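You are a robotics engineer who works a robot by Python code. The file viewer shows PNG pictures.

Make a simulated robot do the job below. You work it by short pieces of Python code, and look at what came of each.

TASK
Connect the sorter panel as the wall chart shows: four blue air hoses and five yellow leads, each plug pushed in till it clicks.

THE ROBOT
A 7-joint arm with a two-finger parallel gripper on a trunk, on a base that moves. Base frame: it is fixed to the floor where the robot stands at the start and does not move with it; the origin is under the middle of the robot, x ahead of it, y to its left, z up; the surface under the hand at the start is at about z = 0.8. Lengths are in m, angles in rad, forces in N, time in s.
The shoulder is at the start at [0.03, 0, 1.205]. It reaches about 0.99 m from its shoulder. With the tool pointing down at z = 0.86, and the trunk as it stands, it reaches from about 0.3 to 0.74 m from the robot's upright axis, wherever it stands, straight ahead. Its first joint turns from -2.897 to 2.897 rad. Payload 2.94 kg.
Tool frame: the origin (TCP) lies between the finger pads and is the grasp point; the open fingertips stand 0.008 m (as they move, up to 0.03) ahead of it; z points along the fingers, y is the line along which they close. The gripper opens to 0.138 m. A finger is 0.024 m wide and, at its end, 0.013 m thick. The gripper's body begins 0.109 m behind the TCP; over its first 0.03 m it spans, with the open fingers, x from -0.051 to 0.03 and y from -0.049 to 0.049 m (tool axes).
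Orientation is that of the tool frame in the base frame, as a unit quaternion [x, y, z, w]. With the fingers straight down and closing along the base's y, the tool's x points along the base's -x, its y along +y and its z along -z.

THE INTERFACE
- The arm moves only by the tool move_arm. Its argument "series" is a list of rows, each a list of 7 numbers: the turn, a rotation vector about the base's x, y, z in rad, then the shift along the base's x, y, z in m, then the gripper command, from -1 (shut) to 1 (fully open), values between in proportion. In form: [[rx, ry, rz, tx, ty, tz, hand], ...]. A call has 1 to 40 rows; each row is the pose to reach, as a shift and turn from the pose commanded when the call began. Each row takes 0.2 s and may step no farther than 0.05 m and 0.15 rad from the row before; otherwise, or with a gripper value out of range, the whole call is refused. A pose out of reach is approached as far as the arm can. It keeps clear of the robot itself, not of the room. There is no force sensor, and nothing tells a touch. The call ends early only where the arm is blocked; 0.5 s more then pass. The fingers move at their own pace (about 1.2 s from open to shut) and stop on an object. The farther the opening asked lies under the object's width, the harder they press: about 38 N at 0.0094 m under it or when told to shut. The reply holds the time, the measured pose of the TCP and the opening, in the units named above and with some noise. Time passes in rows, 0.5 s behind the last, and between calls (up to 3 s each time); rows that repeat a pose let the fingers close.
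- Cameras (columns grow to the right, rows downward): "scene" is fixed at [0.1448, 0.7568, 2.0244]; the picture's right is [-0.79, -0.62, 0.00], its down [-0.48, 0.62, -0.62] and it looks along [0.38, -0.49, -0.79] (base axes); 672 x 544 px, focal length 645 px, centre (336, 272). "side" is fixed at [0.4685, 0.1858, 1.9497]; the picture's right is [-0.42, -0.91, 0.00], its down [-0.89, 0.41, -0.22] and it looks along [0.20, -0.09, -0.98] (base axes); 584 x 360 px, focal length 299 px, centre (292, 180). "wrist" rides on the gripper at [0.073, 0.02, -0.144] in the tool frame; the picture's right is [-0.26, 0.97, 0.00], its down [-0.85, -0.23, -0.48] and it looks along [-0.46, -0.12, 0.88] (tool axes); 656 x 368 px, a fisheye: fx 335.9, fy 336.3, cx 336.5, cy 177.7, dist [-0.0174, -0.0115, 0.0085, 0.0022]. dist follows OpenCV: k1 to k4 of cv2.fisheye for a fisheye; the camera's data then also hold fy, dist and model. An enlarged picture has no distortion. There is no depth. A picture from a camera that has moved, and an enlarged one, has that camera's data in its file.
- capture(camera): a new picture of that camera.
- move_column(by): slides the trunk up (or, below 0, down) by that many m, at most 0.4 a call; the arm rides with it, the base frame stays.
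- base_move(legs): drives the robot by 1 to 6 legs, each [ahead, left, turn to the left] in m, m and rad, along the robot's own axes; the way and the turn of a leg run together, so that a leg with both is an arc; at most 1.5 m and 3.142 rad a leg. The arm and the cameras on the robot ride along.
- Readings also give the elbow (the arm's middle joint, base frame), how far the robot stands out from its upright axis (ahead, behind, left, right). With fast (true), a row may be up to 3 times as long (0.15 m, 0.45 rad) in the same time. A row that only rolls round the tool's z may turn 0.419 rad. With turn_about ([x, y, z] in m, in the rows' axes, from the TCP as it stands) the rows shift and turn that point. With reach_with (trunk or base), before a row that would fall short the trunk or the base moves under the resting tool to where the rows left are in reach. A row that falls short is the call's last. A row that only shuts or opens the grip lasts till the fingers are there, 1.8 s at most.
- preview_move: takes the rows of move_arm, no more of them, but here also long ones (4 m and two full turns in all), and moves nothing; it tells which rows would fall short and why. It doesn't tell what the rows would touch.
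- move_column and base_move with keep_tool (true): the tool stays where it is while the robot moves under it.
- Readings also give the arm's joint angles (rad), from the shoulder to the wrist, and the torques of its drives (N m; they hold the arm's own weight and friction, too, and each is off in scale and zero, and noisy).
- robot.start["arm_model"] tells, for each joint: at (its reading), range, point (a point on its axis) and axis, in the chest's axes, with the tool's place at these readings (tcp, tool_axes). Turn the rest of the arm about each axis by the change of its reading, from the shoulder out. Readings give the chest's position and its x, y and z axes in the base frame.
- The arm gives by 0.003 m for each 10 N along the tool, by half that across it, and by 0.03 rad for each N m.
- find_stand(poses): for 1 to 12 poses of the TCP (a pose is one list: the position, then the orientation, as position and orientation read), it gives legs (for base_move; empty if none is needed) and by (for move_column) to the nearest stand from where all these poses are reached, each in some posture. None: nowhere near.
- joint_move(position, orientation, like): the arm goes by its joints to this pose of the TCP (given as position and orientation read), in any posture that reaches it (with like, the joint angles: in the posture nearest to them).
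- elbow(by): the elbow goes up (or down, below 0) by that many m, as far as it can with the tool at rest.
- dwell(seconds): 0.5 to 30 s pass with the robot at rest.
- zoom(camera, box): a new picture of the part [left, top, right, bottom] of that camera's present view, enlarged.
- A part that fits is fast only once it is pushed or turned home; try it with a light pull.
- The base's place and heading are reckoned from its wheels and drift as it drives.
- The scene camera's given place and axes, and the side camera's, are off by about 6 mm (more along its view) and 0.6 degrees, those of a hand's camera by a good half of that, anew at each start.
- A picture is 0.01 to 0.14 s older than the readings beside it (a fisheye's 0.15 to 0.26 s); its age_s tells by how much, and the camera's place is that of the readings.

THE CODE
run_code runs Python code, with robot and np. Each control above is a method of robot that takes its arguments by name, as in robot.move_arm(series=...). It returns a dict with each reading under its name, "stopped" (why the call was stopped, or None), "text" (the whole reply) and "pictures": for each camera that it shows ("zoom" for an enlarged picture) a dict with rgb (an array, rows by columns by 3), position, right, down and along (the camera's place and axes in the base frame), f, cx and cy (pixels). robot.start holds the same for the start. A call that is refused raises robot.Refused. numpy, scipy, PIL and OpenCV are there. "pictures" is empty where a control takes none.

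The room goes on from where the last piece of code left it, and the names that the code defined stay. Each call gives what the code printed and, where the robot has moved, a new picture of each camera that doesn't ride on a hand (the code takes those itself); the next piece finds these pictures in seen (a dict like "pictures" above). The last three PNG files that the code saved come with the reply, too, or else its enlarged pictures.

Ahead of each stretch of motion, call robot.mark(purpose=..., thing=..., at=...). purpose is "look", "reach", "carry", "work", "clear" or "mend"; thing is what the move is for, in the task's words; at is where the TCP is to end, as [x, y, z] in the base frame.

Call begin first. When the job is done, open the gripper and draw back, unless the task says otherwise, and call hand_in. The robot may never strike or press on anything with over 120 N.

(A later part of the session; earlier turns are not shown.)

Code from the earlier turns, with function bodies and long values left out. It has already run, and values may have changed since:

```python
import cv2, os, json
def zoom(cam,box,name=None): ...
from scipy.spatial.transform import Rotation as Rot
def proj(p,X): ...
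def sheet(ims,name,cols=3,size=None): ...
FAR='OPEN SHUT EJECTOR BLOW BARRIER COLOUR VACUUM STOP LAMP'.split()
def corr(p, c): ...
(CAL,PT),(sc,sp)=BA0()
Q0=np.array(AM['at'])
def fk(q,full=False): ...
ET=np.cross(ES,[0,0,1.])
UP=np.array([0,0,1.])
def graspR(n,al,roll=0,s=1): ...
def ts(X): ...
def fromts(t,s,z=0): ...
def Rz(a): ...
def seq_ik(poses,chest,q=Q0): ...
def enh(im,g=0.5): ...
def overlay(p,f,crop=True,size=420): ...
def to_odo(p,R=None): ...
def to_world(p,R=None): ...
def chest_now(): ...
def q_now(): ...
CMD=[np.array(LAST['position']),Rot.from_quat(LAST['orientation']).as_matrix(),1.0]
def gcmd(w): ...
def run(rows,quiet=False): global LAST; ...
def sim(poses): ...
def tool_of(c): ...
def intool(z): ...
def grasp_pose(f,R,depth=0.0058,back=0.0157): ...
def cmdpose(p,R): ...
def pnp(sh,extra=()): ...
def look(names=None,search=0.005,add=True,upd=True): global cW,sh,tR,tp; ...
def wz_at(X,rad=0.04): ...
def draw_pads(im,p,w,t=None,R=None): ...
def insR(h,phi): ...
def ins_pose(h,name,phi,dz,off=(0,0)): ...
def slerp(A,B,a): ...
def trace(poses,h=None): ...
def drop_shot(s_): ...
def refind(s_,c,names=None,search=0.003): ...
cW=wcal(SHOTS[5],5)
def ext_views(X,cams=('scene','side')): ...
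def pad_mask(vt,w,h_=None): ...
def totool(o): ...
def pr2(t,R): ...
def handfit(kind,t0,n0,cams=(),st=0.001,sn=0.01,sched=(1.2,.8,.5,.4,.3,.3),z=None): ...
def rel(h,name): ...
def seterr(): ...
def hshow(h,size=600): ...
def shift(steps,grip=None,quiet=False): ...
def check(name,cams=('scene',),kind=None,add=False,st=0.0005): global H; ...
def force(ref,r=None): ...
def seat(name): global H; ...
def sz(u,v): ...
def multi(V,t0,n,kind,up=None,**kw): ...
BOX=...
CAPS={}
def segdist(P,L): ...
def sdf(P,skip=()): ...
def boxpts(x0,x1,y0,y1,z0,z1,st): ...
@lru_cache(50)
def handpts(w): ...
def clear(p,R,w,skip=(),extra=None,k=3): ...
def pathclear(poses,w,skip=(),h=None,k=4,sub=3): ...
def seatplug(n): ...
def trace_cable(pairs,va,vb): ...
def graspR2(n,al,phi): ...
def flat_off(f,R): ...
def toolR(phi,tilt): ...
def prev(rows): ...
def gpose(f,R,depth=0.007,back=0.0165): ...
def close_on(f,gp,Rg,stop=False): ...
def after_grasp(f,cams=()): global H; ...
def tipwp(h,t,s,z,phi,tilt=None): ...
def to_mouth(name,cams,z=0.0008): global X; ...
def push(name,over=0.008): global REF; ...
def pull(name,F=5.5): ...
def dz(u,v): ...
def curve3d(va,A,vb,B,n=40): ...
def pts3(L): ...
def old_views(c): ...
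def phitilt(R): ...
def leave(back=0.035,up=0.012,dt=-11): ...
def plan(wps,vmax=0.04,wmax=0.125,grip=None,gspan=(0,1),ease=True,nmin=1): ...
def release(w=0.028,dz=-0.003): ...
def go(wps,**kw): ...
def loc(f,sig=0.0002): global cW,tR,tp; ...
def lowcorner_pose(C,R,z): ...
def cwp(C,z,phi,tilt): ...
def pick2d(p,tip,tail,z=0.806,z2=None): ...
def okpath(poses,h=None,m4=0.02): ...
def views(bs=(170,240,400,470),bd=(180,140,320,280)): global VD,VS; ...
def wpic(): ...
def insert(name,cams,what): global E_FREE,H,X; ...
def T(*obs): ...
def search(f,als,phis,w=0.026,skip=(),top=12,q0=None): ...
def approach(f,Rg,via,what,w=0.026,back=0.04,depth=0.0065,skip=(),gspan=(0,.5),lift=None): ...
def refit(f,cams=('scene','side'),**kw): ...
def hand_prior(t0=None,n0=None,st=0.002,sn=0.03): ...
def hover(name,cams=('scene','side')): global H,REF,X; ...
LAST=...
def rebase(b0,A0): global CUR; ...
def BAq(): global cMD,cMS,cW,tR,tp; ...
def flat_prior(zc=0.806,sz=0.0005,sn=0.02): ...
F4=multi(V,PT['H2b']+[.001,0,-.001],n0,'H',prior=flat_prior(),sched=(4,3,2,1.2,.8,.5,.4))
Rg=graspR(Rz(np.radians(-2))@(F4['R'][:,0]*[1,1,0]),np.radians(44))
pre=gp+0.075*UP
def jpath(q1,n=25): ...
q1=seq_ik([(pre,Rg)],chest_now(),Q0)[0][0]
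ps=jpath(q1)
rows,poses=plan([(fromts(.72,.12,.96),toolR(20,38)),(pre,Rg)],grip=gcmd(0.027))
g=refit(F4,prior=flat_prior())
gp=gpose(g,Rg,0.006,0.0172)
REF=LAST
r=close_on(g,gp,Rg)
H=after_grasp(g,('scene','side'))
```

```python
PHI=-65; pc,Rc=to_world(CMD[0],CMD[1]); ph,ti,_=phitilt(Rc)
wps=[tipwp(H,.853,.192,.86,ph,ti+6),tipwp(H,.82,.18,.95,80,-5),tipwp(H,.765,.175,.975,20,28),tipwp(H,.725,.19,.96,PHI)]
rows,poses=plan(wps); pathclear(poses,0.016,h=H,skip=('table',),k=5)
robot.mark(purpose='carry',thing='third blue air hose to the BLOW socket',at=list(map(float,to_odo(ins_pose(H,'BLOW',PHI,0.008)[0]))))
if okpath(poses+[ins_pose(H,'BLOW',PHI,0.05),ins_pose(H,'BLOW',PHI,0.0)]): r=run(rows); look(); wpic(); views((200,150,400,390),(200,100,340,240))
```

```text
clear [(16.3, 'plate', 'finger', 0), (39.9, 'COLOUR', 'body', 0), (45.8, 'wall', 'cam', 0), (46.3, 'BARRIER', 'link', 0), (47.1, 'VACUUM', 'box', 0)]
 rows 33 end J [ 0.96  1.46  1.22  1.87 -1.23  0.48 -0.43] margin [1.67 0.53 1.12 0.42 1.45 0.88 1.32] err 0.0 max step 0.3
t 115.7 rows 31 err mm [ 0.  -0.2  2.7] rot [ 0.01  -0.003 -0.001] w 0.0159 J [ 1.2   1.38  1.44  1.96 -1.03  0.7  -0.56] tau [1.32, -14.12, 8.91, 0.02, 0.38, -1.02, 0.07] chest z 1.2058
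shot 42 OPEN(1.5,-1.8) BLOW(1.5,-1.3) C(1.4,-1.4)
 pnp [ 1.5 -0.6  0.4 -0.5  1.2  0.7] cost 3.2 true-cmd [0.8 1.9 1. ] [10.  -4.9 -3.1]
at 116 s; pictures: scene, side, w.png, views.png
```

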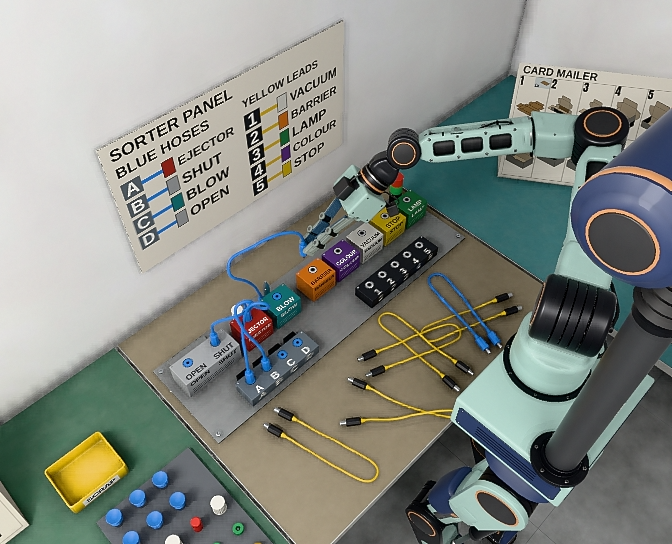

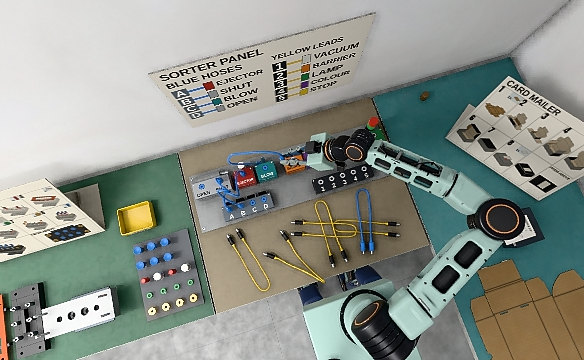

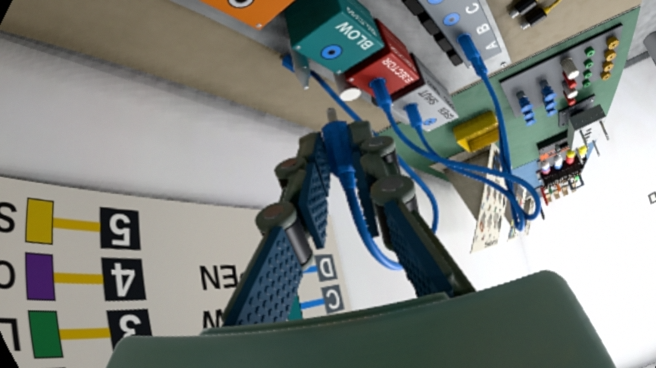

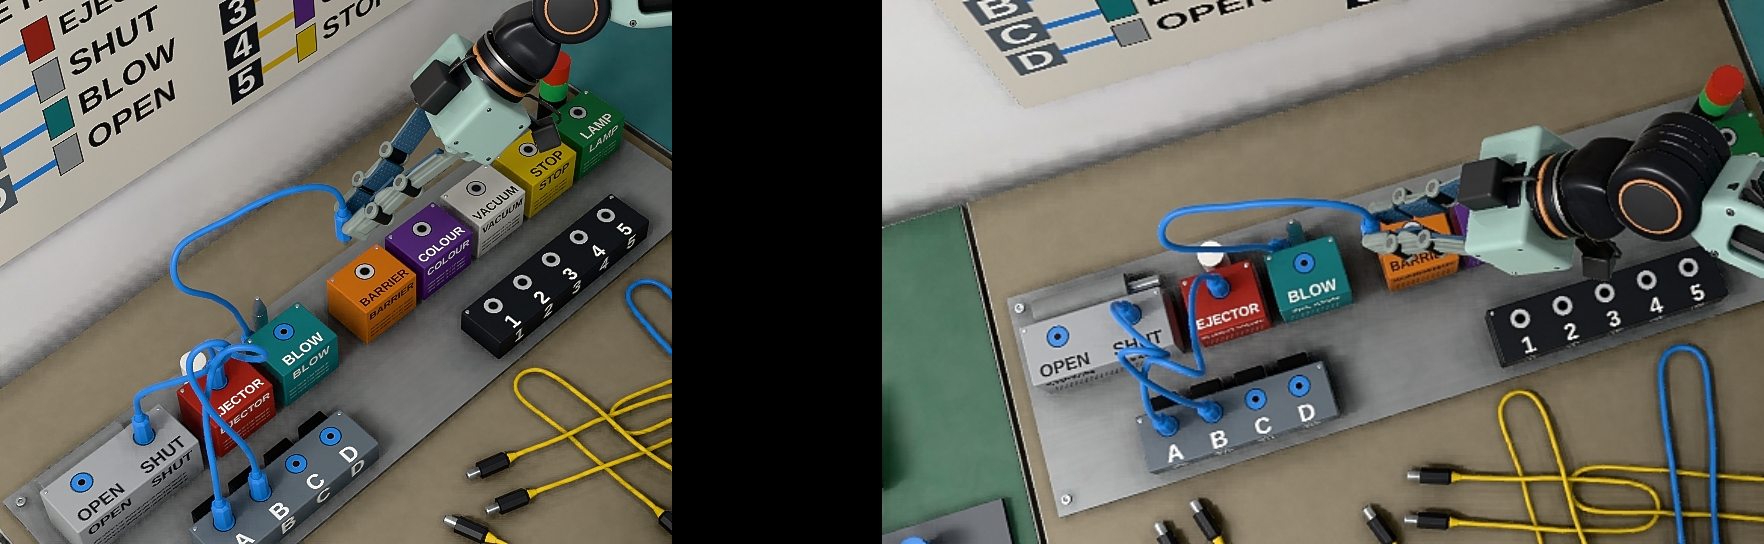

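```python
wps=[tipwp(H,.765,.195,1.05,PHI+5),tipwp(H,.755,.18,1.14,PHI+5)]
rows,poses=plan(wps,vmax=0.03); pathclear(poses,0.016,h=H,skip=('table',),k=3)
if okpath(poses): r=run(rows); print(r['elbow']); look(); wpic(); views((170,120,400,390),(200,80,340,240))
```

```text
clear [(104.9, 'BARRIER', 'plug', 0), (109.0, 'BL', 'plug', 0), (117.3, 'nozzle', 'plug', 0)]
 rows 9 end J [ 1.19  1.17  1.73  1.78 -0.81  0.95 -0.45] margin [1.67 0.7  0.84 0.62 1.84 1.06 2.46] err 0.0 max step 0.05
t 118.4 rows 9 err mm [-0.3  0.   0.2] rot [ 0.008 -0.006  0.001] w 0.0159 J [ 1.19  1.17  1.73  1.78 -0.8   0.94 -0.46] tau [1.55, -14.0, 9.21, -2.39, 0.46, -1.13, 0.07] chest z 1.2049
[0.325, -0.2312, 1.3488]
shot 43 
 pnp [0. 0. 0. 0. 0. 0.] cost 0.0 true-cmd [1.8 0.4 0.2] [ 6.  -5.   0.8]
at 119 s; pictures: scene, side, w.png, views.png
```

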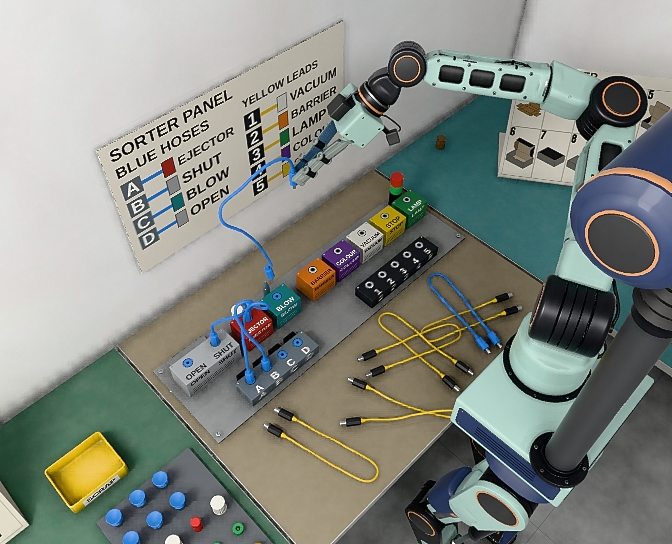

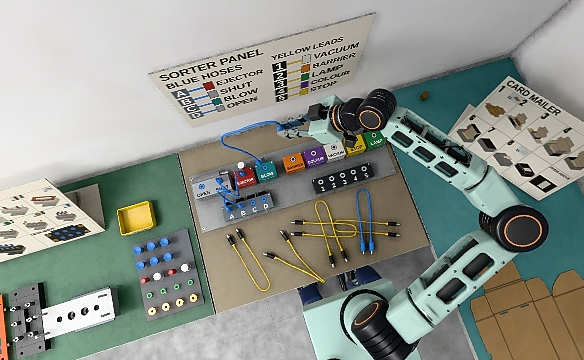

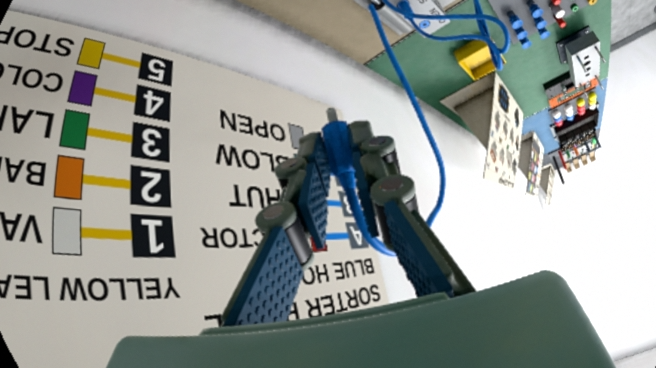

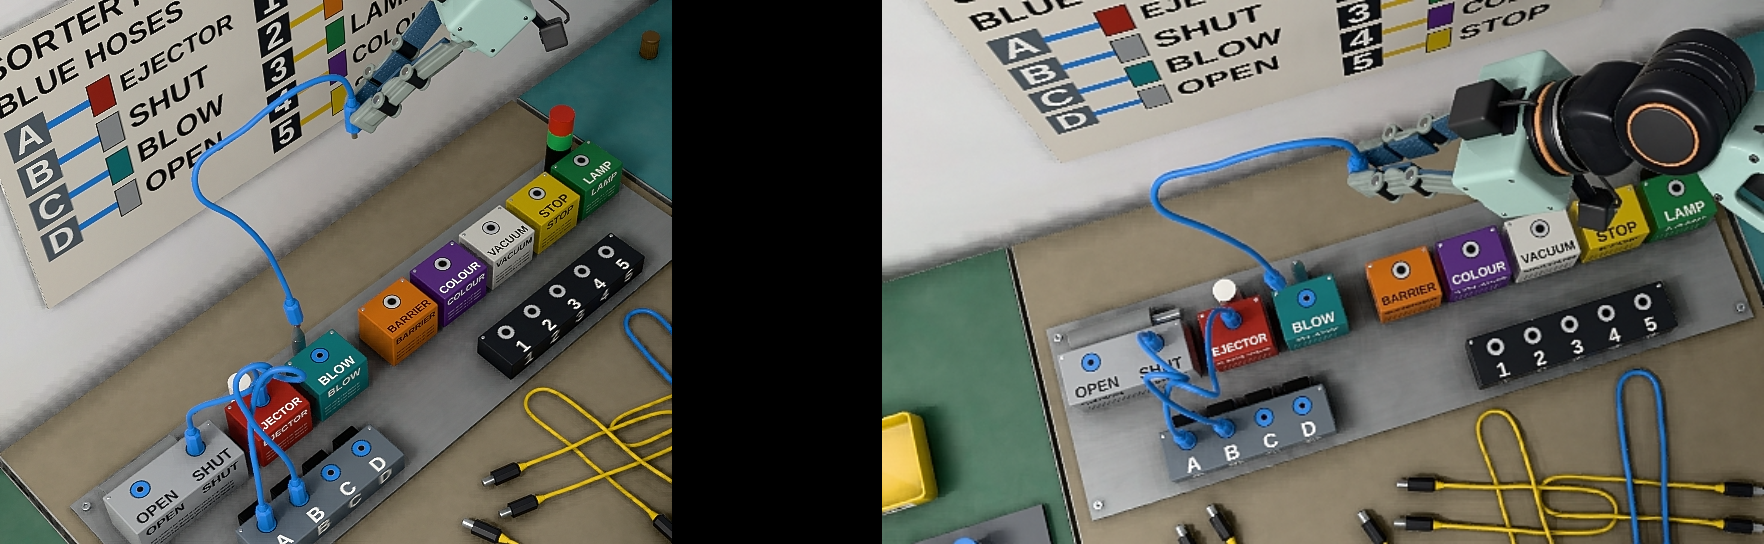

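```python
L=curve3d(VS,[(352,98),(340,78),(310,82),(270,108),(225,138),(200,165),(198,192),(225,218),(262,250),(283,282),(289,297)],VD,[dz(*x) for x in [(1357,158),(1340,145),(1300,143),(1250,157),(1200,170),(1163,178),(1155,200),(1185,222),(1230,240),(1260,262),(1272,274)]]); pts3(L)
tail=T((VS,(289,297)),(VD,dz(1272,274))); 
V=ext_views(tail-0.026*UP); f=multi(V,tail-0.052*UP,-UP,'H',sched=(5,4,3,2,1.2,.8,.5)); hshow(f,300)
```

```text
[(754, 185, 1199), (755, 196, 1222), (760, 216, 1231), (762, 237, 1235), (762, 258, 1234), (763, 279, 1230), (765, 296, 1229), (771, 317, 1220), (781, 334, 1199), (787, 343, 1170), (774, 346, 1152), (768, 334, 1129), (764, 318, 1097), (761, 302, 1060), (756, 291, 1019), (752, 284, 985)]
  pt [0.7508 0.2833] 0.9828 [0.0031 0.0031]
 plug tip t,s [0.7554 0.2798] z 0.9299 n t,s [ 0.121 -0.076] nz -0.99 q [0.03, 0.18]
at 121 s; pictures: sheet.png
```

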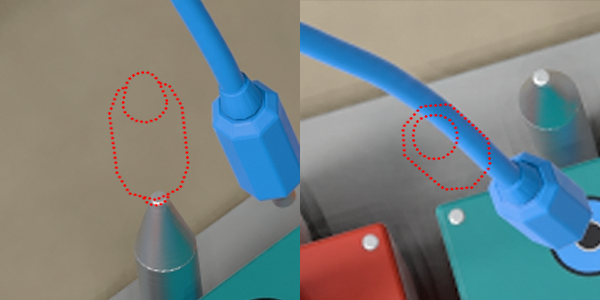

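```python
views((170,120,400,390),(200,80,340,240))
```

```text
at 121 s; pictures: views.png
```

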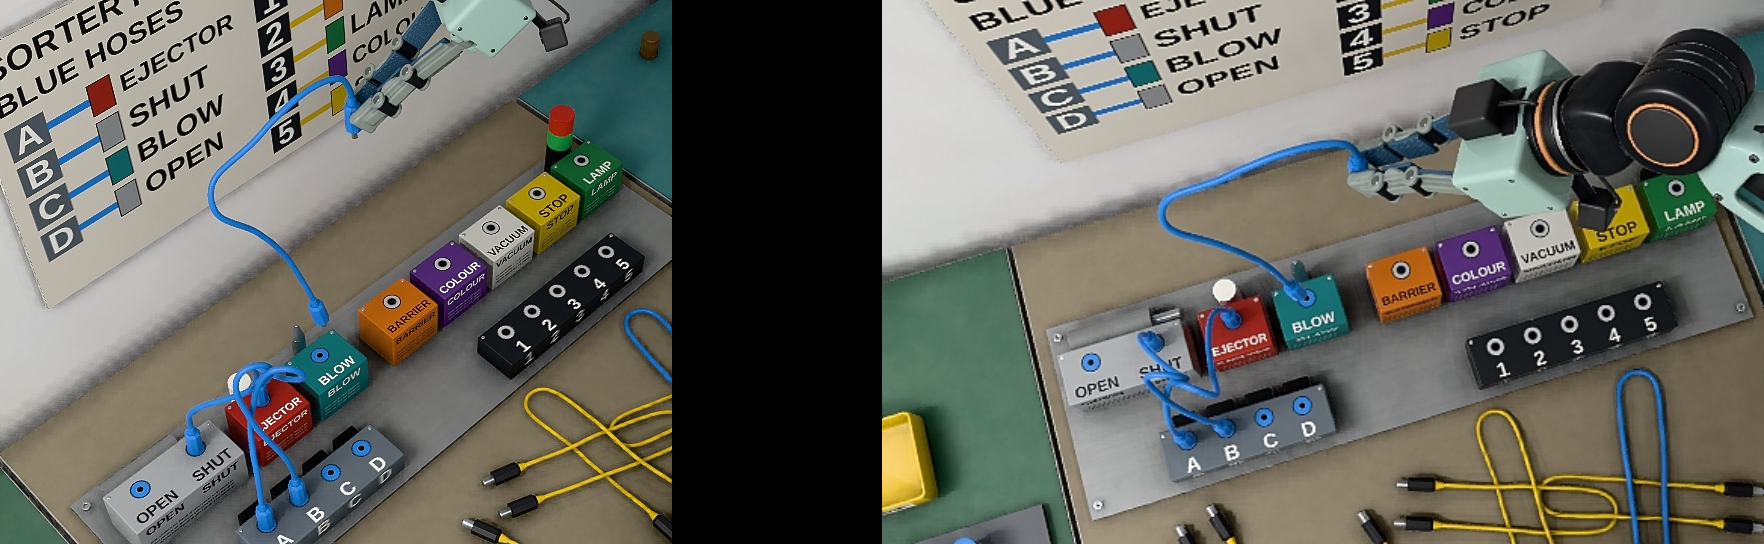

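```python
PHI=-82; p2,R2=ins_pose(H,'BLOW',PHI,0.008)
wps=[tipwp(H,.68,.135,1.135,-65),tipwp(H,.635,.115,1.10,-68),tipwp(H,.63,.115,1.0,-70),tipwp(H,.715,.17,.94,-78),tipwp(H,.747,.24,.895,PHI),cmdpose(p2,R2)]
rows,poses=plan(wps,vmax=0.022); pathclear(poses,0.016,h=H,skip=('table',),k=4)
if okpath(poses): r=run(rows); print(r['elbow']); hover('BLOW'); views((200,220,400,410),(200,120,340,240))
```

```text
clear [(8.1, 'BL', 'plug', 24), (18.9, 'nozzle', 'finger', 24), (47.9, 'EJ', 'plug', 24), (56.8, 'BARRIER', 'knuckle', 24)]
 rows 25 end J [ 0.92  1.64  1.4   1.64 -1.06  0.88 -0.9 ] margin [1.34 0.42 0.74 0.47 1.8  0.95 2.09] err 0.0 max step 0.06
t 126.4 rows 25 err mm [1.  1.6 2. ] rot [ 0.006 -0.003 -0.001] w 0.0156 J [ 0.92  1.64  1.41  1.64 -1.06  0.88 -0.9 ] tau [0.56, -16.4, 9.62, 1.64, 0.8, -0.64, -0.04] chest z 1.2042
[0.416, -0.2151, 1.1729]
shot 44 BLOW(-0.1,-2.2) C(0.5,-2.5) D(0.5,-2.2)
 pnp [ 0.7  0.6  0.7 -1.1  0.4 -0.3] cost 1.9 true-cmd [1.5 2.5 1.7] [ 5.1 -5.4 -1. ]
 hand: tip [16.27  0.14 50.51] alpha 44.2 ny -0.027 q [0.3, 0.32, 0.1] front gap 4.3 low depth 6.3
 tip-socket t,s [-0.97  0.76] z 9.77 axis [-0.006 -0.019]
at 126 s; pictures: scene, side, w.png, sheet.png, views.png
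```

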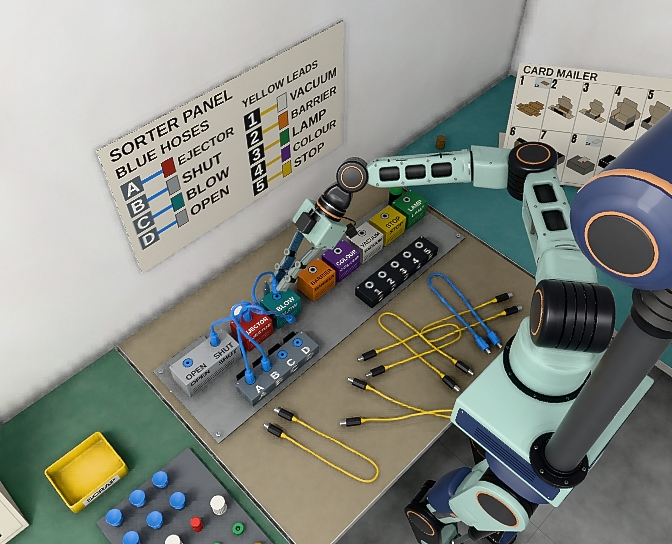

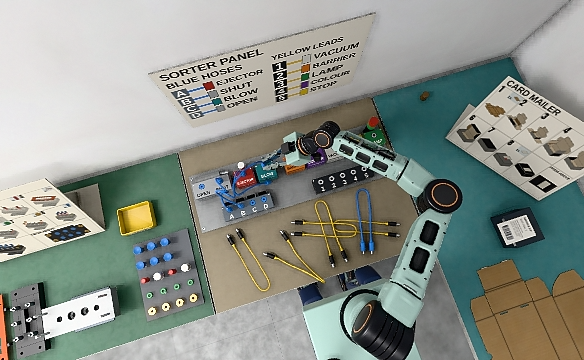

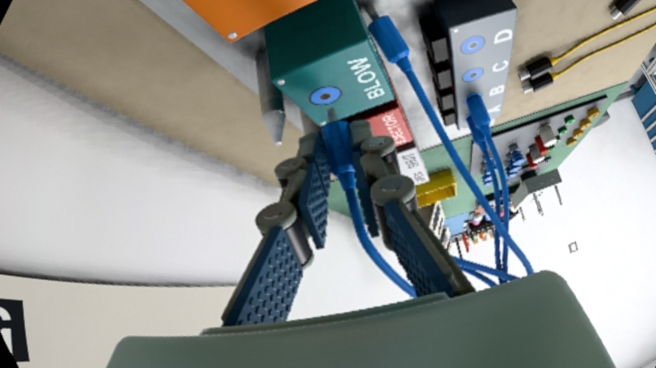

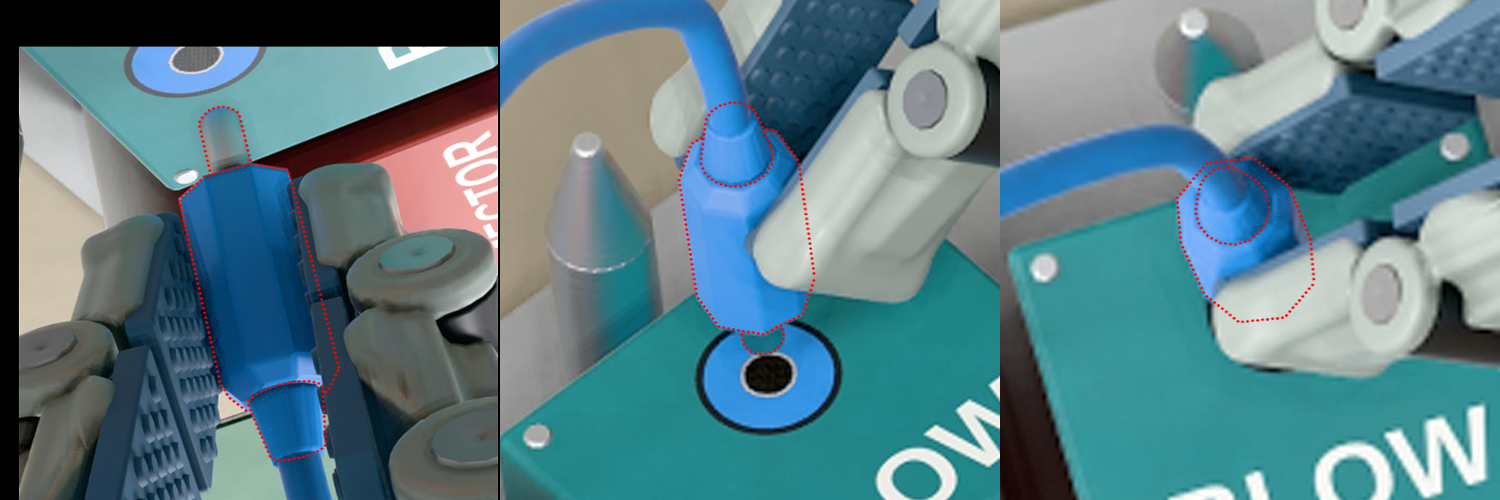

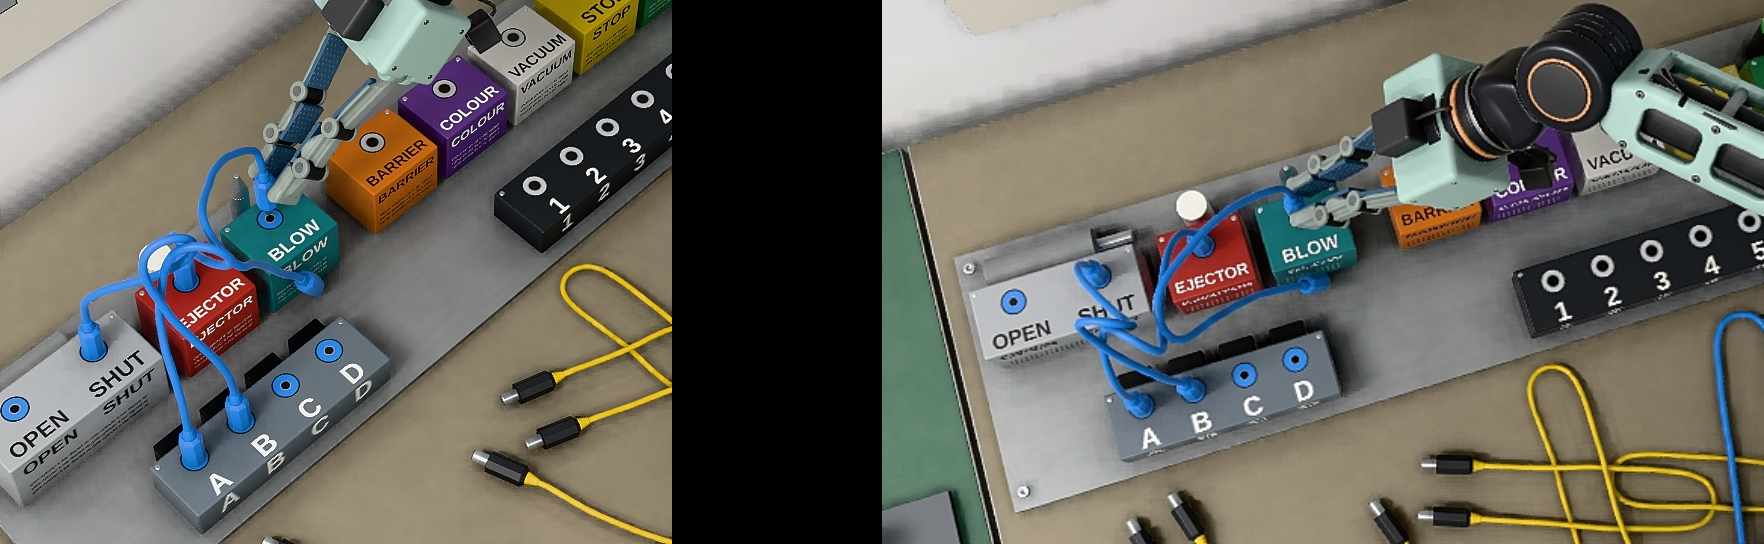

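```python
tail=T((cW,(407,67)),(VS,(298,272)),(VD,dz(1300,284))); sho=T((cW,(379,24)),(VS,(317,289)),(VD,dz(1326,279)))
n=sho-tail; n/=np.linalg.norm(n); c=tail+0.026*n
f=multi([wz_at(c)]+ext_views(c),tail+0.052*n,n,'H',sched=(4,3,2,1.2,.8,.5,.4)); hshow(f,400); F2=f
CAPS['PBLOW']=(np.array([PT['BLOW']+0.006*UP,PT['BLOW']+0.07*UP]),0.0085)
search(f,(35,42,50),range(-130,60,10),q0=Q0)
```

```text
pt [0.6964 0.2731] 0.8522 [0.0026 0.0032 0.0014]
  pt [0.6998 0.2556] 0.8178 [0.0024 0.0033 0.0032]
 plug tip t,s [0.703  0.2515] z 0.8055 n t,s [ 0.163 -0.442] nz -0.882 q [0.58, 0.45, 0.39]
-5.7 al 35 phi -10 flat 19 tool [-10.  43.] [-1.53  1.41 -0.94  2.11 -0.45 -0.23  1.38] 0.0 [(-5.7, 'valves', 'knuckle'), (-4.7, 'MA', 'knuckle'), (-0.2, 'BL', 'finger')]
-6.1 al 35 phi 20 flat 2 tool [20. 55.] [-1.08  1.15 -0.33  1.88 -1.38  0.69  2.44] 0.0 [(-6.1, 'valves', 'knuckle'), (-4.1, 'BL', 'finger'), (3.5, 'plate', 'finger')]
-6.4 al 35 phi -20 flat 10 tool [-20.  39.] [-1.43  1.31 -0.89  2.16 -0.3  -0.34  0.98] 0.0 [(-6.4, 'MA', 'knuckle'), (-3.7, 'valves', 'knuckle'), (-3.7, 'BL', 'finger')]
-6.7 al 42 phi -30 flat 2 tool [-30.  41.] [-1.2   1.16 -0.7   2.25  0.06 -0.61  0.29] 0.0 [(-6.7, 'MA', 'knuckle'), (-6.6, 'BL', 'finger'), (-3.0, 'valves', 'knuckle')]
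-6.9 al 35 phi -30 flat 2 tool [-30.  34.] [-1.29  1.19 -0.82  2.18 -0.24 -0.41  0.63] 0.0 [(-6.9, 'BL', 'finger'), (-4.9, 'MA', 'knuckle'), (-1.5, 'valves', 'knuckle')]
-7.2 al 42 phi 30 flat 12 tool [30. 65.] [-0.99  1.23 -0.17  1.76 -1.4   0.99  2.58] 0.0 [(-7.2, 'BL', 'finger'), (-6.5, 'c2', 'body'), (-2.3, 'valves', 'finger')]
-7.4 al 35 phi 0 flat -17 tool [-0. 48.] [-1.56  1.44 -0.93  2.05 -0.74 -0.09  1.84] 0.0 [(-7.4, 'valves', 'knuckle'), (-1.0, 'MA', 'knuckle'), (3.4, 'plate', 'finger')]
-7.6 al 35 phi 30 flat 12 tool [30. 58.] [-0.95  1.16 -0.17  1.76 -1.32  0.89  2.46] 0.0 [(-7.6, 'BL', 'finger'), (-6.8, 'c2', 'body'), (0.1, 'valves', 'knuckle')]
-7.6 al 42 phi 20 flat 2 tool [20. 62.] [-1.02  1.19 -0.22  1.89 -1.57  0.88  2.62] 0.0 [(-7.6, 'valves', 'knuckle'), (-3.7, 'BL', 'finger'), (0.0, 'MA', 'finger')]
-7.9 al 42 phi -10 flat 19 tool [-10.  50.] [-1.6   1.52 -0.94  2.17 -0.08 -0.34  1.15] 0.0 [(-7.9, 'valves', 'knuckle'), (-6.4, 'MA', 'knuckle'), (0.1, 'BL', 'finger')]
-8.6 al 50 phi 20 flat 2 tool [20. 69.] [-0.98  1.26 -0.14  1.88 -1.69  1.08  2.74] 0.0 [(-8.6, 'valves', 'knuckle'), (-7.8, 'table', 'cam'), (-4.8, 'MA', 'knuckle')]
-8.7 al 35 phi 10 flat -8 tool [10. 51.] [-1.29  1.21 -0.6   1.97 -1.44  0.38  2.48] 0.0 [(-8.7, 'valves', 'knuckle'), (-0.3, 'BL', 'finger'), (2.7, 'MA', 'finger')]
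at 126 s; pictures: sheet.png
```

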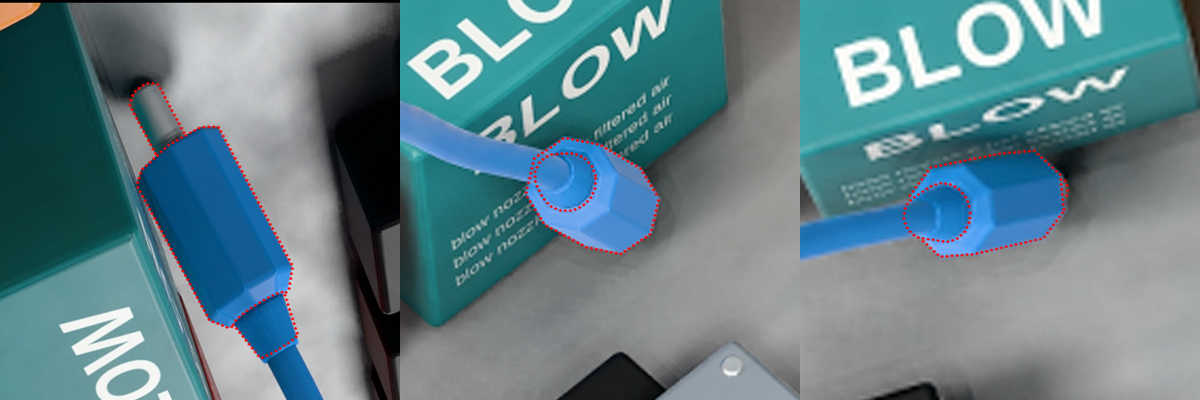

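```python
def search2(f,als,phis,mis=(0,),w=0.025,skip=(),top=8,depth=0.006,back=0.0175,q0=None):
    out=[]; n=f['R'][:,0]; G=f['tip']-0.031*n
    for al in als:
      for phi in phis:
        R0=graspR2(n,al,phi); u=np.cross(R0[:,1],n)
        for m in mis:
            Q=Rot.from_rotvec(u/np.linalg.norm(u)*np.radians(m)).as_matrix(); R=Q@R0; p=G+Q@(gpose(f,R0,depth,back)-G)
            c=clear(p,R,w,skip); c2=clear(p-0.03*R[:,2],R,w,skip); out.append((min(c[0][0],c2[0][0],8)-0.15*abs(m)-0.05*abs(al-42),al,phi,m,R,p,c))
    out.sort(key=lambda x:-x[0])
    for d,al,phi,m,R,p,c in out[:top]:
        q,e=seq_ik([(p,R)],chest_now(),Q0 if q0 is None else q0)[0]; print(round(d,1),'al',al,'phi',phi,'mis',m,'flat',round(flat_off(f,R)),'lean',ts(-R[:,2]).round(2),q.round(2),round(e,3),c)
    return out
o=search2(F2,(30,36,42),range(-50,30,10),mis=(-16,-8,0,8,16))
```

```text
-2.0 al 30 phi 10 mis -16 flat -8 lean [-0.66  0.19] [-1.37  1.23 -0.81  2.13 -0.04 -0.26  1.2 ] 0.0 [(1.0, 'valves', 'finger'), (1.7, 'BL', 'finger'), (4.3, 'MA', 'knuckle')]
-3.0 al 30 phi 0 mis -8 flat -17 lean [-0.63  0.23] [-1.4   1.26 -0.86  2.1  -0.38 -0.18  1.35] 0.0 [(-1.2, 'valves', 'knuckle'), (0.4, 'MA', 'knuckle'), (3.7, 'BL', 'finger')]
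-3.1 al 36 phi 10 mis -16 flat -8 lean [-0.73  0.19] [-1.46  1.34 -0.84  2.16  0.15 -0.33  1.16] 0.0 [(-0.4, 'valves', 'knuckle'), (1.8, 'MA', 'knuckle'), (2.1, 'BL', 'finger')]
-3.6 al 30 phi -10 mis -16 flat 19 lean [-0.59  0.05] [-1.06  1.01 -0.63  2.18 -0.09 -0.37  0.66] 0.0 [(-0.6, 'valves', 'finger'), (-0.3, 'BL', 'finger'), (2.7, 'MA', 'knuckle')]
-4.1 al 36 phi -10 mis -16 flat 19 lean [-0.67  0.03] [-1.08  1.05 -0.6   2.23  0.1  -0.54  0.52] 0.0 [(-1.4, 'valves', 'finger'), (-0.1, 'BL', 'finger'), (0.3, 'MA', 'knuckle')]
-4.3 al 30 phi 10 mis -8 flat -8 lean [-0.65  0.31] [-1.45  1.31 -0.86  2.04 -0.51 -0.06  1.69] 0.0 [(-2.5, 'valves', 'knuckle'), (1.0, 'BL', 'finger'), (3.5, 'MA', 'knuckle')]
-4.4 al 36 phi 20 mis -16 flat 2 lean [-0.75  0.28] [-1.59  1.47 -0.91  2.09  0.   -0.15  1.58] 0.0 [(-1.7, 'valves', 'knuckle'), (-1.4, 'BL', 'finger'), (5.2, 'MA', 'knuckle')]
-4.5 al 36 phi 0 mis -8 flat -17 lean [-0.71  0.21] [-1.5   1.38 -0.9   2.14 -0.15 -0.27  1.26] 0.0 [(-3.0, 'valves', 'knuckle'), (-2.1, 'MA', 'knuckle'), (4.1, 'BL', 'finger')]
at 126 s; pictures: none, as the robot has not moved
```

```python
done=insert('BLOW',('scene','side'),'hose')
c=F2['tip']-0.026*F2['R'][:,0]; f=multi(ext_views(c),F2['tip'],F2['R'][:,0],'H',sched=(8,6,4,3,2,1.2,.8,.5,.4)); sheet([overlay(v,f,size=400) for v in f['vs']],'a',cols=2); views((210,250,340,390),(210,135,300,220))
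```

```text
t 127.2 rows 2 err mm [ 0.  -0.4  2.1] rot [0.007 0.004 0.001] w 0.0156 J [ 0.93  1.67  1.41  1.63 -1.05  0.88 -0.93] tau [1.23, -16.04, 9.29, 1.81, 0.77, -0.67, 0.12] chest z 1.2042
shot 45 BLOW(-0.0,-4.4) C(1.2,-5.3) D(1.3,-4.7)
 pnp [ 1.6  1.4  1.2 -1.3 -0.5  1.1] cost 6.4 true-cmd [1.6 2.6 2.5] [ 6.5  1.2 -0.2]
 hand: tip [16.22  0.14 50.55] alpha 44.3 ny -0.027 q [0.36, 0.31, 0.05] front gap 4.3 low depth 6.2
 tip-socket t,s [-0.22  0.15] z 1.57 axis [-0.007 -0.002]
t 128.5 rows 6 err mm [ 0.8 -1.2 11.7] rot [ 0.018 -0.007 -0.001] w 0.0156 J [ 0.93  1.71  1.4   1.61 -1.07  0.87 -0.96] tau [0.6, -12.63, 1.41, 0.98, -1.13, 0.61, 0.11] chest z 1.205
 force on hand t,s,z [-1.1 -2.1 15.6]
shot 46 BARRIER(0.1,-0.8) C(0.4,-0.8) D(0.5,-1.0)
 pnp [ 0.6  0.4  0.3  0.9 -0.2 -0.2] cost 1.5 true-cmd [ 1.2  1.9 10.4] [16.8 -8.7 -0.6]
 tip-socket t,s [ 0.02 -0.16] z -12.96 axis [0.002 0.01 ]
t 129.2 rows 2 err mm [ 0.5  0.8 -0.1] rot [ 0.004 -0.001 -0.004] w 0.0156 J [ 0.93  1.69  1.39  1.62 -1.08  0.87 -0.94] tau [1.46, -17.32, 11.75, 3.1, 1.48, -0.02, 0.01] chest z 1.2041
 force on hand t,s,z [ 4.1  2.8 -6.6]
shot 47 BARRIER(1.0,-1.6) C(-0.2,-0.6) D(-0.3,-0.8)
 pnp [ 1.  -0.7  2.4 -1.2 -0.4  1. ] cost 7.1 true-cmd [ 1.2  2.2 -0.9] [ 4.4 -2.5 -4.8]
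 tip-socket t,s [-0.03 -0.51] z -12.92 axis [-0.003 -0.004]
SEATED
 plug tip t,s [0.7029 0.2514] z 0.8059 n t,s [ 0.19  -0.483] nz -0.855 q [0.4, 0.5]
at 129 s; pictures: scene, side, sheet.png, a.png, views.png
```

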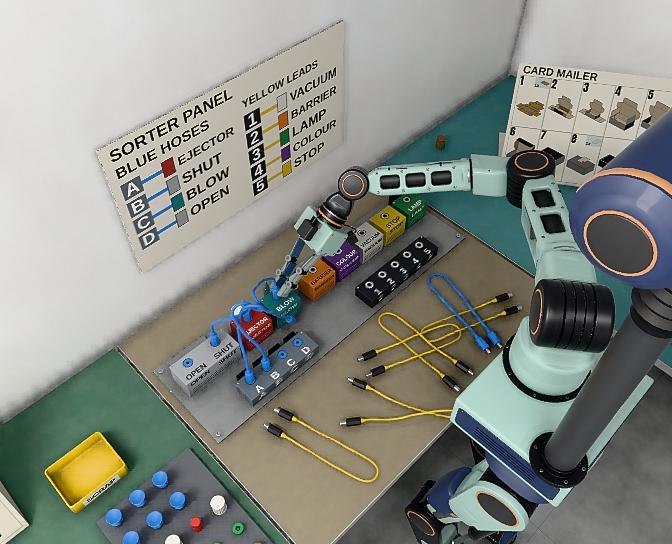

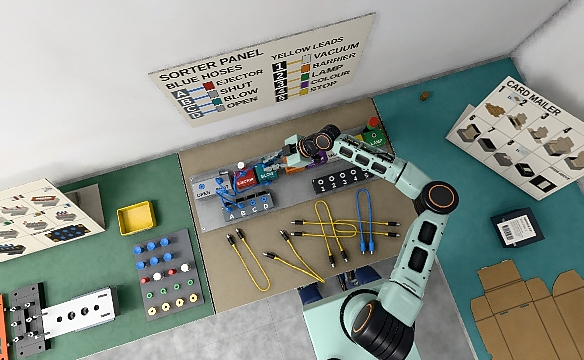

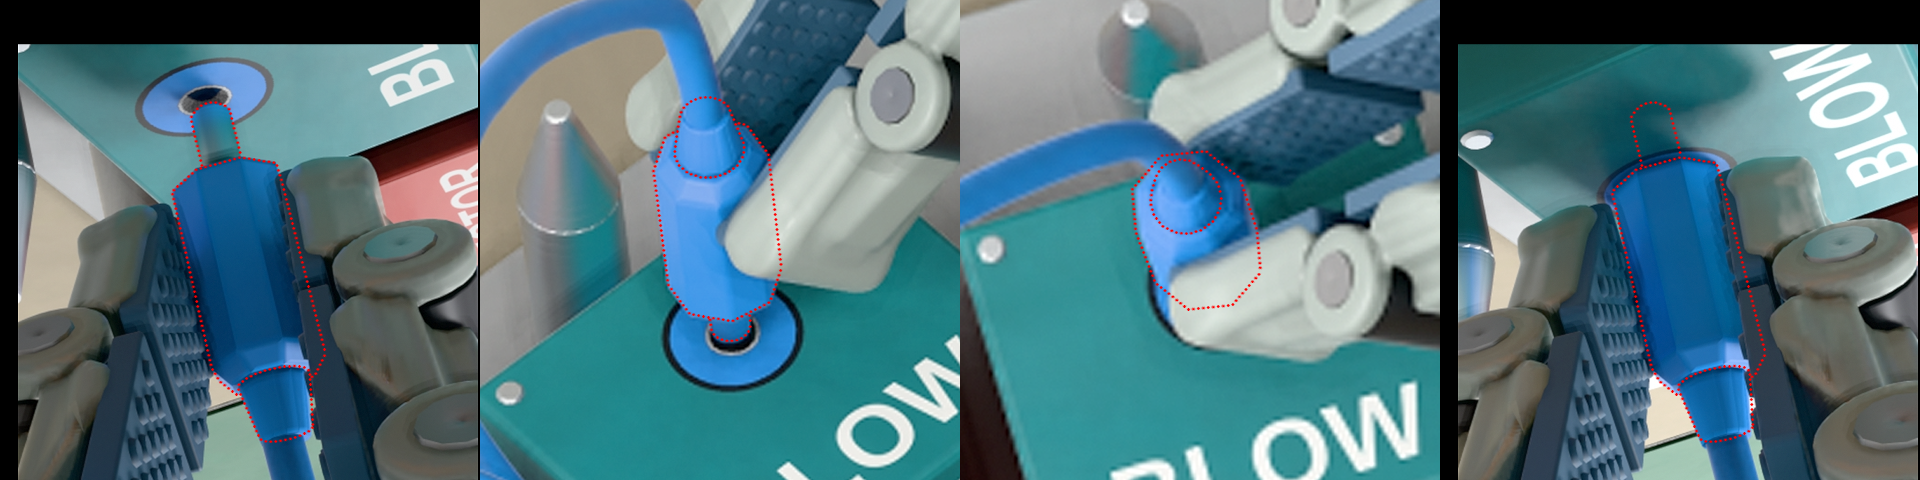

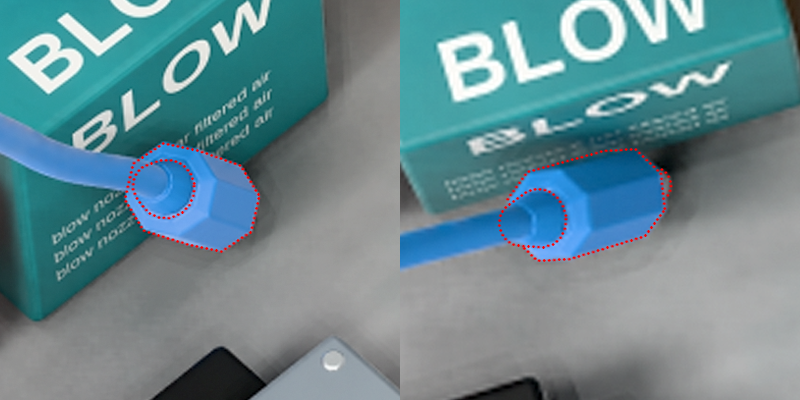

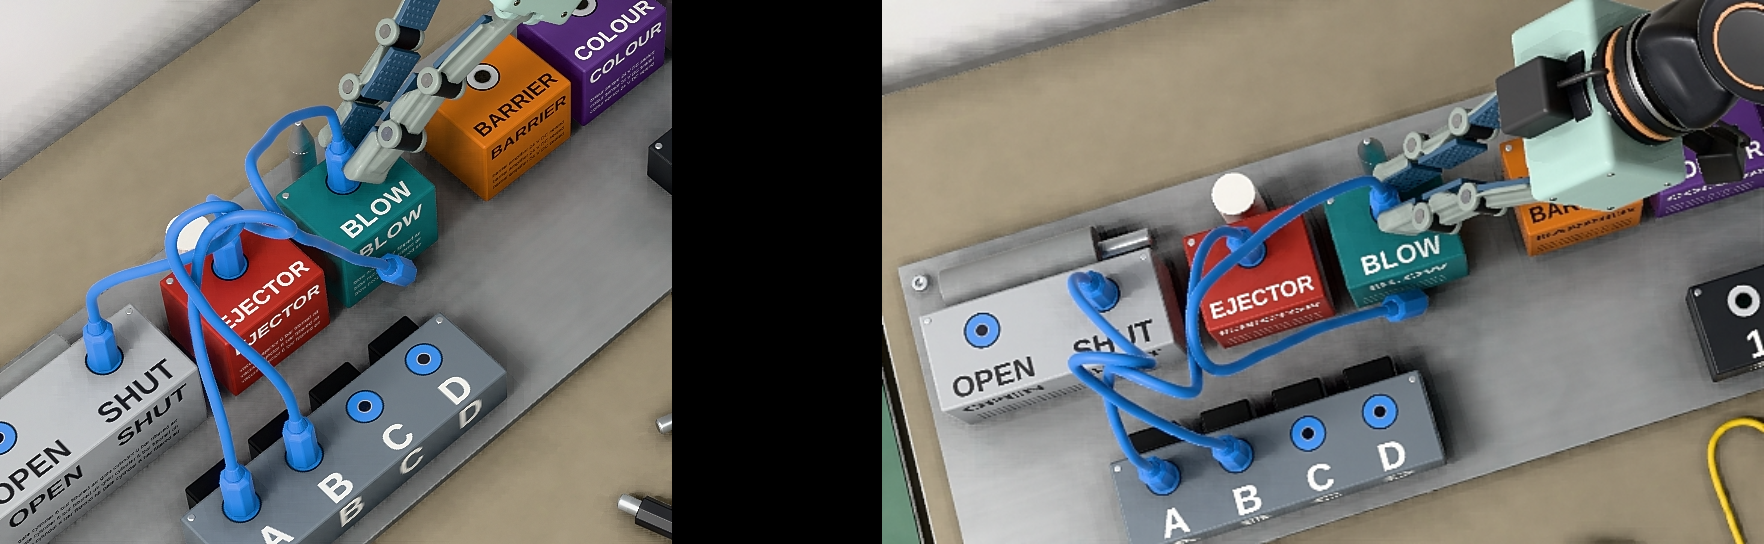

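```python
seatplug('BLOW'); F2=f
za=corr(zoom('scene',[268,300,322,352]),CAL['scene']); zb=corr(zoom('side',[250,165,285,205]),CAL['side'])
ia=enh(za['rgb'],.55); ib=enh(zb['rgb'],.55)
def drawbox(im,p,b,z0=0.8045):
    t0,t1,s0,s1,z1=b; top=np.array([fromts(t,s,z1) for t,s in ((t0,s0),(t1,s0),(t1,s1),(t0,s1))]); bot=top.copy(); bot[:,2]=z0
    for P in (top,bot): cv2.polylines(im,[(proj(p,P)*8).astype(np.int32)],True,(255,0,0),1,cv2.LINE_AA,3)
for im,p in ((ia,za),(ib,zb)):
    for n_ in ('BL','MA','valves'): drawbox(im,p,BOX[n_])
sheet([ia,cv2.resize(ib,(882,544))],'sheet',cols=2)
```

```text
at 129 s; pictures: sheet.png
```

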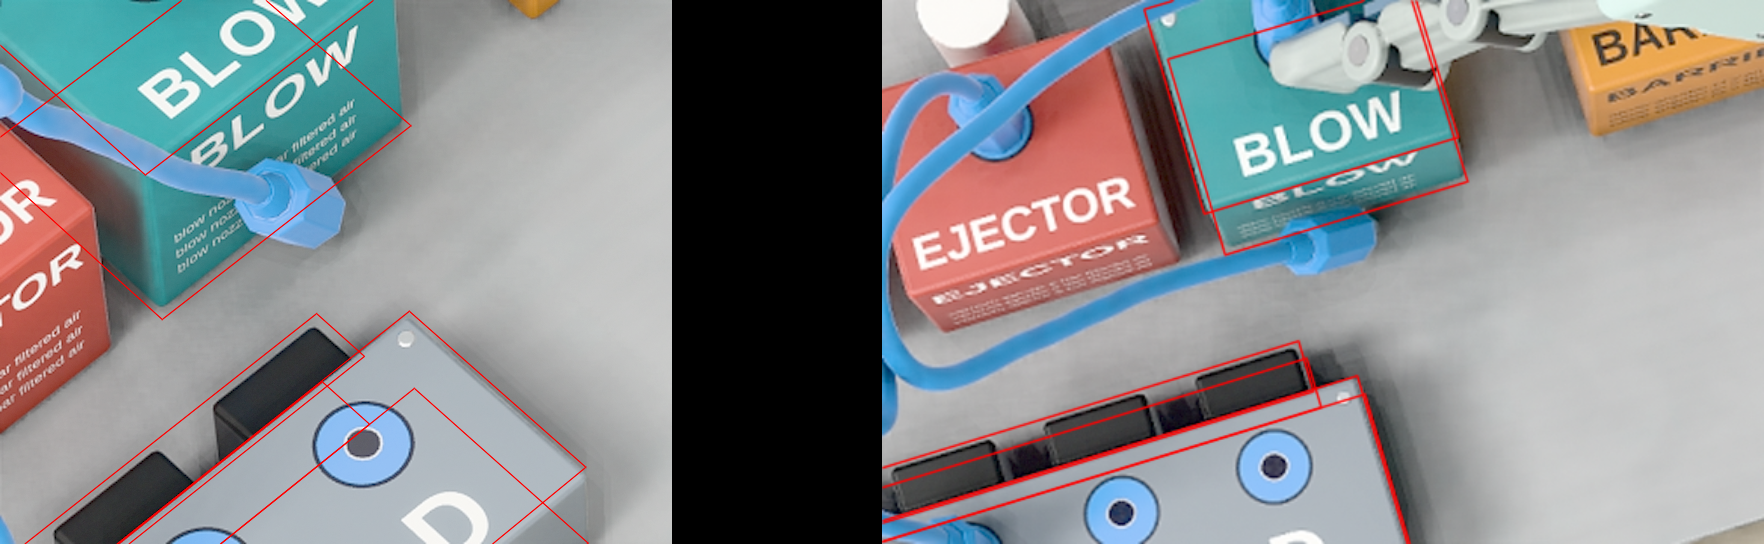

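```python
BOX['BL']=(.7095,.769,.222,.293,.8594); BOX['EJ']=(.7095,.769,.307,.378,.8594); BOX['valves']=(.657,.6705,.281,.445,.830); BOX['MA']=(.604,.6565,.2675,.458,.8344)
for n_ in FAR[4:]: s_=ts(PT[n_])[1]; BOX[n_]=(.7085,.768,s_-.0355,s_+.0355,.8594)
L=curve3d(VS,[(338,135),(325,110),(280,120),(250,160),(265,205),(290,232),(320,243),(355,258),(385,265)],VD,[dz(*x) for x in [(1382,190),(1360,182),(1300,205),(1235,245),(1200,290),(1197,340),(1230,368),(1310,330),(1390,308)]]); pts3(L); CAPS['c3']=(L[:-2],0.0035)
def turned(f,Q):
    g=dict(f); g['R']=Q@f['R']; return g
for dl in (14,20):
  Q=Rot.from_rotvec(ET*np.radians(dl)).as_matrix(); f2=turned(F2,Q); print('n2',ts(f2['R'][:,0]).round(2))
  for al in (32,38):
    for phi in (-25,-15,-5,5):
        R2=graspR2(f2['R'][:,0],al,phi); p2=gpose(f2,R2,0.006,0.0175); Qh=Rot.from_rotvec(-ET*np.radians(dl-8)).as_matrix(); R1=Qh@R2
        p1=gpose(F2,R1,0.006,0.029)
        print(dl,al,phi,'flat',round(flat_off(f2,R2)),clear(p1,R1,0.025,k=2),clear(p2,R2,0.025,k=2,skip=('c3',)),seq_ik([(p2,R2)],chest_now(),Q0)[0][0].round(2))
```

```text
[(749, 258, 907), (747, 265, 932), (744, 280, 949), (734, 299, 971), (725, 317, 987), (714, 337, 999), (698, 350, 1019), (688, 357, 1021), (676, 362, 1017), (665, 364, 1014), (657, 359, 1002), (657, 348, 985), (667, 333, 953), (680, 315, 917), (687, 296, 882), (694, 276, 849)]
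n2 [ 0.19 -0.26]
14 32 -25 flat 3 [(-1.3, 'valves', 'finger'), (-0.2, 'BL', 'finger')] [(-2.6, 'BL', 'finger'), (0.1, 'MA', 'knuckle')] [-0.99  1.   -0.58  2.25 -0.02 -0.56  0.28]
14 32 -15 flat 12 [(-0.1, 'valves', 'finger'), (3.2, 'BL', 'finger')] [(-0.8, 'MA', 'knuckle'), (1.0, 'BL', 'finger')] [-1.19  1.11 -0.71  2.22  0.01 -0.48  0.59]
14 32 -5 flat 22 [(0.4, 'valves', 'finger'), (2.9, 'MA', 'knuckle')] [(-1.0, 'valves', 'finger'), (-0.1, 'MA', 'knuckle')] [-1.36  1.24 -0.82  2.18 -0.04 -0.36  0.97]
14 32 5 flat -13 [(2.6, 'valves', 'finger'), (3.7, 'MA', 'knuckle')] [(1.8, 'valves', 'finger'), (2.7, 'MA', 'knuckle')] [-1.46  1.33 -0.88  2.13 -0.21 -0.22  1.4 ]
14 38 -25 flat 3 [(-0.6, 'valves', 'finger'), (0.1, 'BL', 'finger')] [(-2.2, 'BL', 'finger'), (-1.7, 'MA', 'knuckle')] [-0.89  1.01 -0.47  2.29  0.1  -0.76  0.12]
14 38 -15 flat 12 [(-1.0, 'valves', 'finger'), (2.2, 'MA', 'knuckle')] [(-2.9, 'MA', 'knuckle'), (1.3, 'BL', 'finger')] [-1.15  1.14 -0.63  2.27  0.21 -0.66  0.43]
14 38 -5 flat 22 [(0.6, 'MA', 'knuckle'), (0.6, 'valves', 'finger')] [(-2.6, 'MA', 'knuckle'), (-0.7, 'valves', 'finger')] [-1.4   1.3  -0.8   2.22  0.19 -0.48  0.84]
14 38 5 flat -13 [(1.0, 'MA', 'knuckle'), (1.2, 'valves', 'finger')] [(-0.1, 'valves', 'knuckle'), (0.2, 'MA', 'knuckle')] [-1.56  1.44 -0.9   2.15  0.02 -0.27  1.31]
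n2 [ 0.19 -0.16]
20 32 -25 flat 2 [(-1.5, 'valves', 'finger'), (-0.5, 'BL', 'finger')] [(-2.8, 'BL', 'finger'), (2.3, 'MA', 'knuckle')] [-0.7   0.91 -0.36  2.28 -0.01 -0.67  0.08]
20 32 -15 flat 12 [(-0.0, 'valves', 'finger'), (3.1, 'BL', 'finger')] [(0.8, 'BL', 'finger'), (2.0, 'MA', 'knuckle')] [-0.94  0.99 -0.51  2.26  0.09 -0.62  0.36]
20 32 -5 flat 22 [(0.3, 'valves', 'finger'), (3.0, 'MA', 'knuckle')] [(2.7, 'valves', 'finger'), (2.8, 'MA', 'knuckle')] [-1.16  1.1  -0.66  2.23  0.13 -0.5   0.67]
20 32 5 flat -13 [(2.6, 'valves', 'finger'), (3.7, 'MA', 'knuckle')] [(3.1, 'valves', 'finger'), (4.8, 'BL', 'finger')] [-1.33  1.21 -0.79  2.18  0.07 -0.34  1.05]
20 38 -25 flat 2 [(-0.8, 'valves', 'finger'), (-0.1, 'BL', 'finger')] [(-2.4, 'BL', 'finger'), (0.4, 'MA', 'knuckle')] [-0.62  0.96 -0.28  2.32  0.03 -0.87  0.  ]
20 38 -15 flat 12 [(-0.9, 'valves', 'finger'), (2.3, 'MA', 'knuckle')] [(-0.2, 'MA', 'knuckle'), (1.2, 'BL', 'finger')] [-0.86  1.02 -0.41  2.3   0.21 -0.82  0.23]
20 38 -5 flat 22 [(0.6, 'valves', 'finger'), (0.6, 'MA', 'knuckle')] [(0.3, 'MA', 'knuckle'), (2.2, 'valves', 'finger')] [-1.15  1.13 -0.6   2.26  0.32 -0.67  0.54]
20 38 5 flat -13 [(1.0, 'MA', 'knuckle'), (1.2, 'valves', 'finger')] [(2.1, 'valves', 'finger'), (2.7, 'MA', 'knuckle')] [-1.41  1.3  -0.79  2.2   0.27 -0.42  0.99]
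at 129 s; pictures: none, as the robot has not moved
```

```python
def gather_poses(f,dl=20,al=32,phi=5):
    Q=Rot.from_rotvec(ET*np.radians(dl)).as_matrix(); f2=turned(f,Q); R2=graspR2(f2['R'][:,0],al,phi); p2=gpose(f2,R2,0.006,0.0175)
    R1=Rot.from_rotvec(-ET*np.radians(dl-8)).as_matrix()@R2; p1=gpose(f,R1,0.006,0.029); return (p1,R1),(p2,R2),f2
(p1,R1),(p2,R2),f2=gather_poses(F2)
w1=leave(0.035,0.012,0); wps=[w1,(fromts(.665,.215,.925),toolR(-35,42)),(p1-0.04*R1[:,2],R1)]
rows,poses=plan(wps); pathclear(poses,0.025,k=5); ok=okpath(poses+[(p1,R1),(p2,R2)])
if ok:
    release(0.025); robot.mark(purpose='reach',thing='third blue air hose, second plug',at=list(map(float,to_odo(p2))))
    r=go(wps); print(r['elbow']); look(); g=refit(F2); hshow(g,400); wpic()
```

```text
clear [(3.5, 'PBLOW', 'finger', 0), (7.1, 'BL', 'finger', 0), (8.0, 'nozzle', 'finger', 0), (10.9, 'MA', 'finger', 16), (15.2, 'valves', 'finger', 16)]
 rows 19 end J [ 0.53  1.79  1.21  2.18 -2.67  1.73  1.77] margin [1.75 0.27 1.17 0.14 0.19 0.   1.24] err 0.0003 max step 0.59
at 129 s; pictures: none, as the robot has not moved
```

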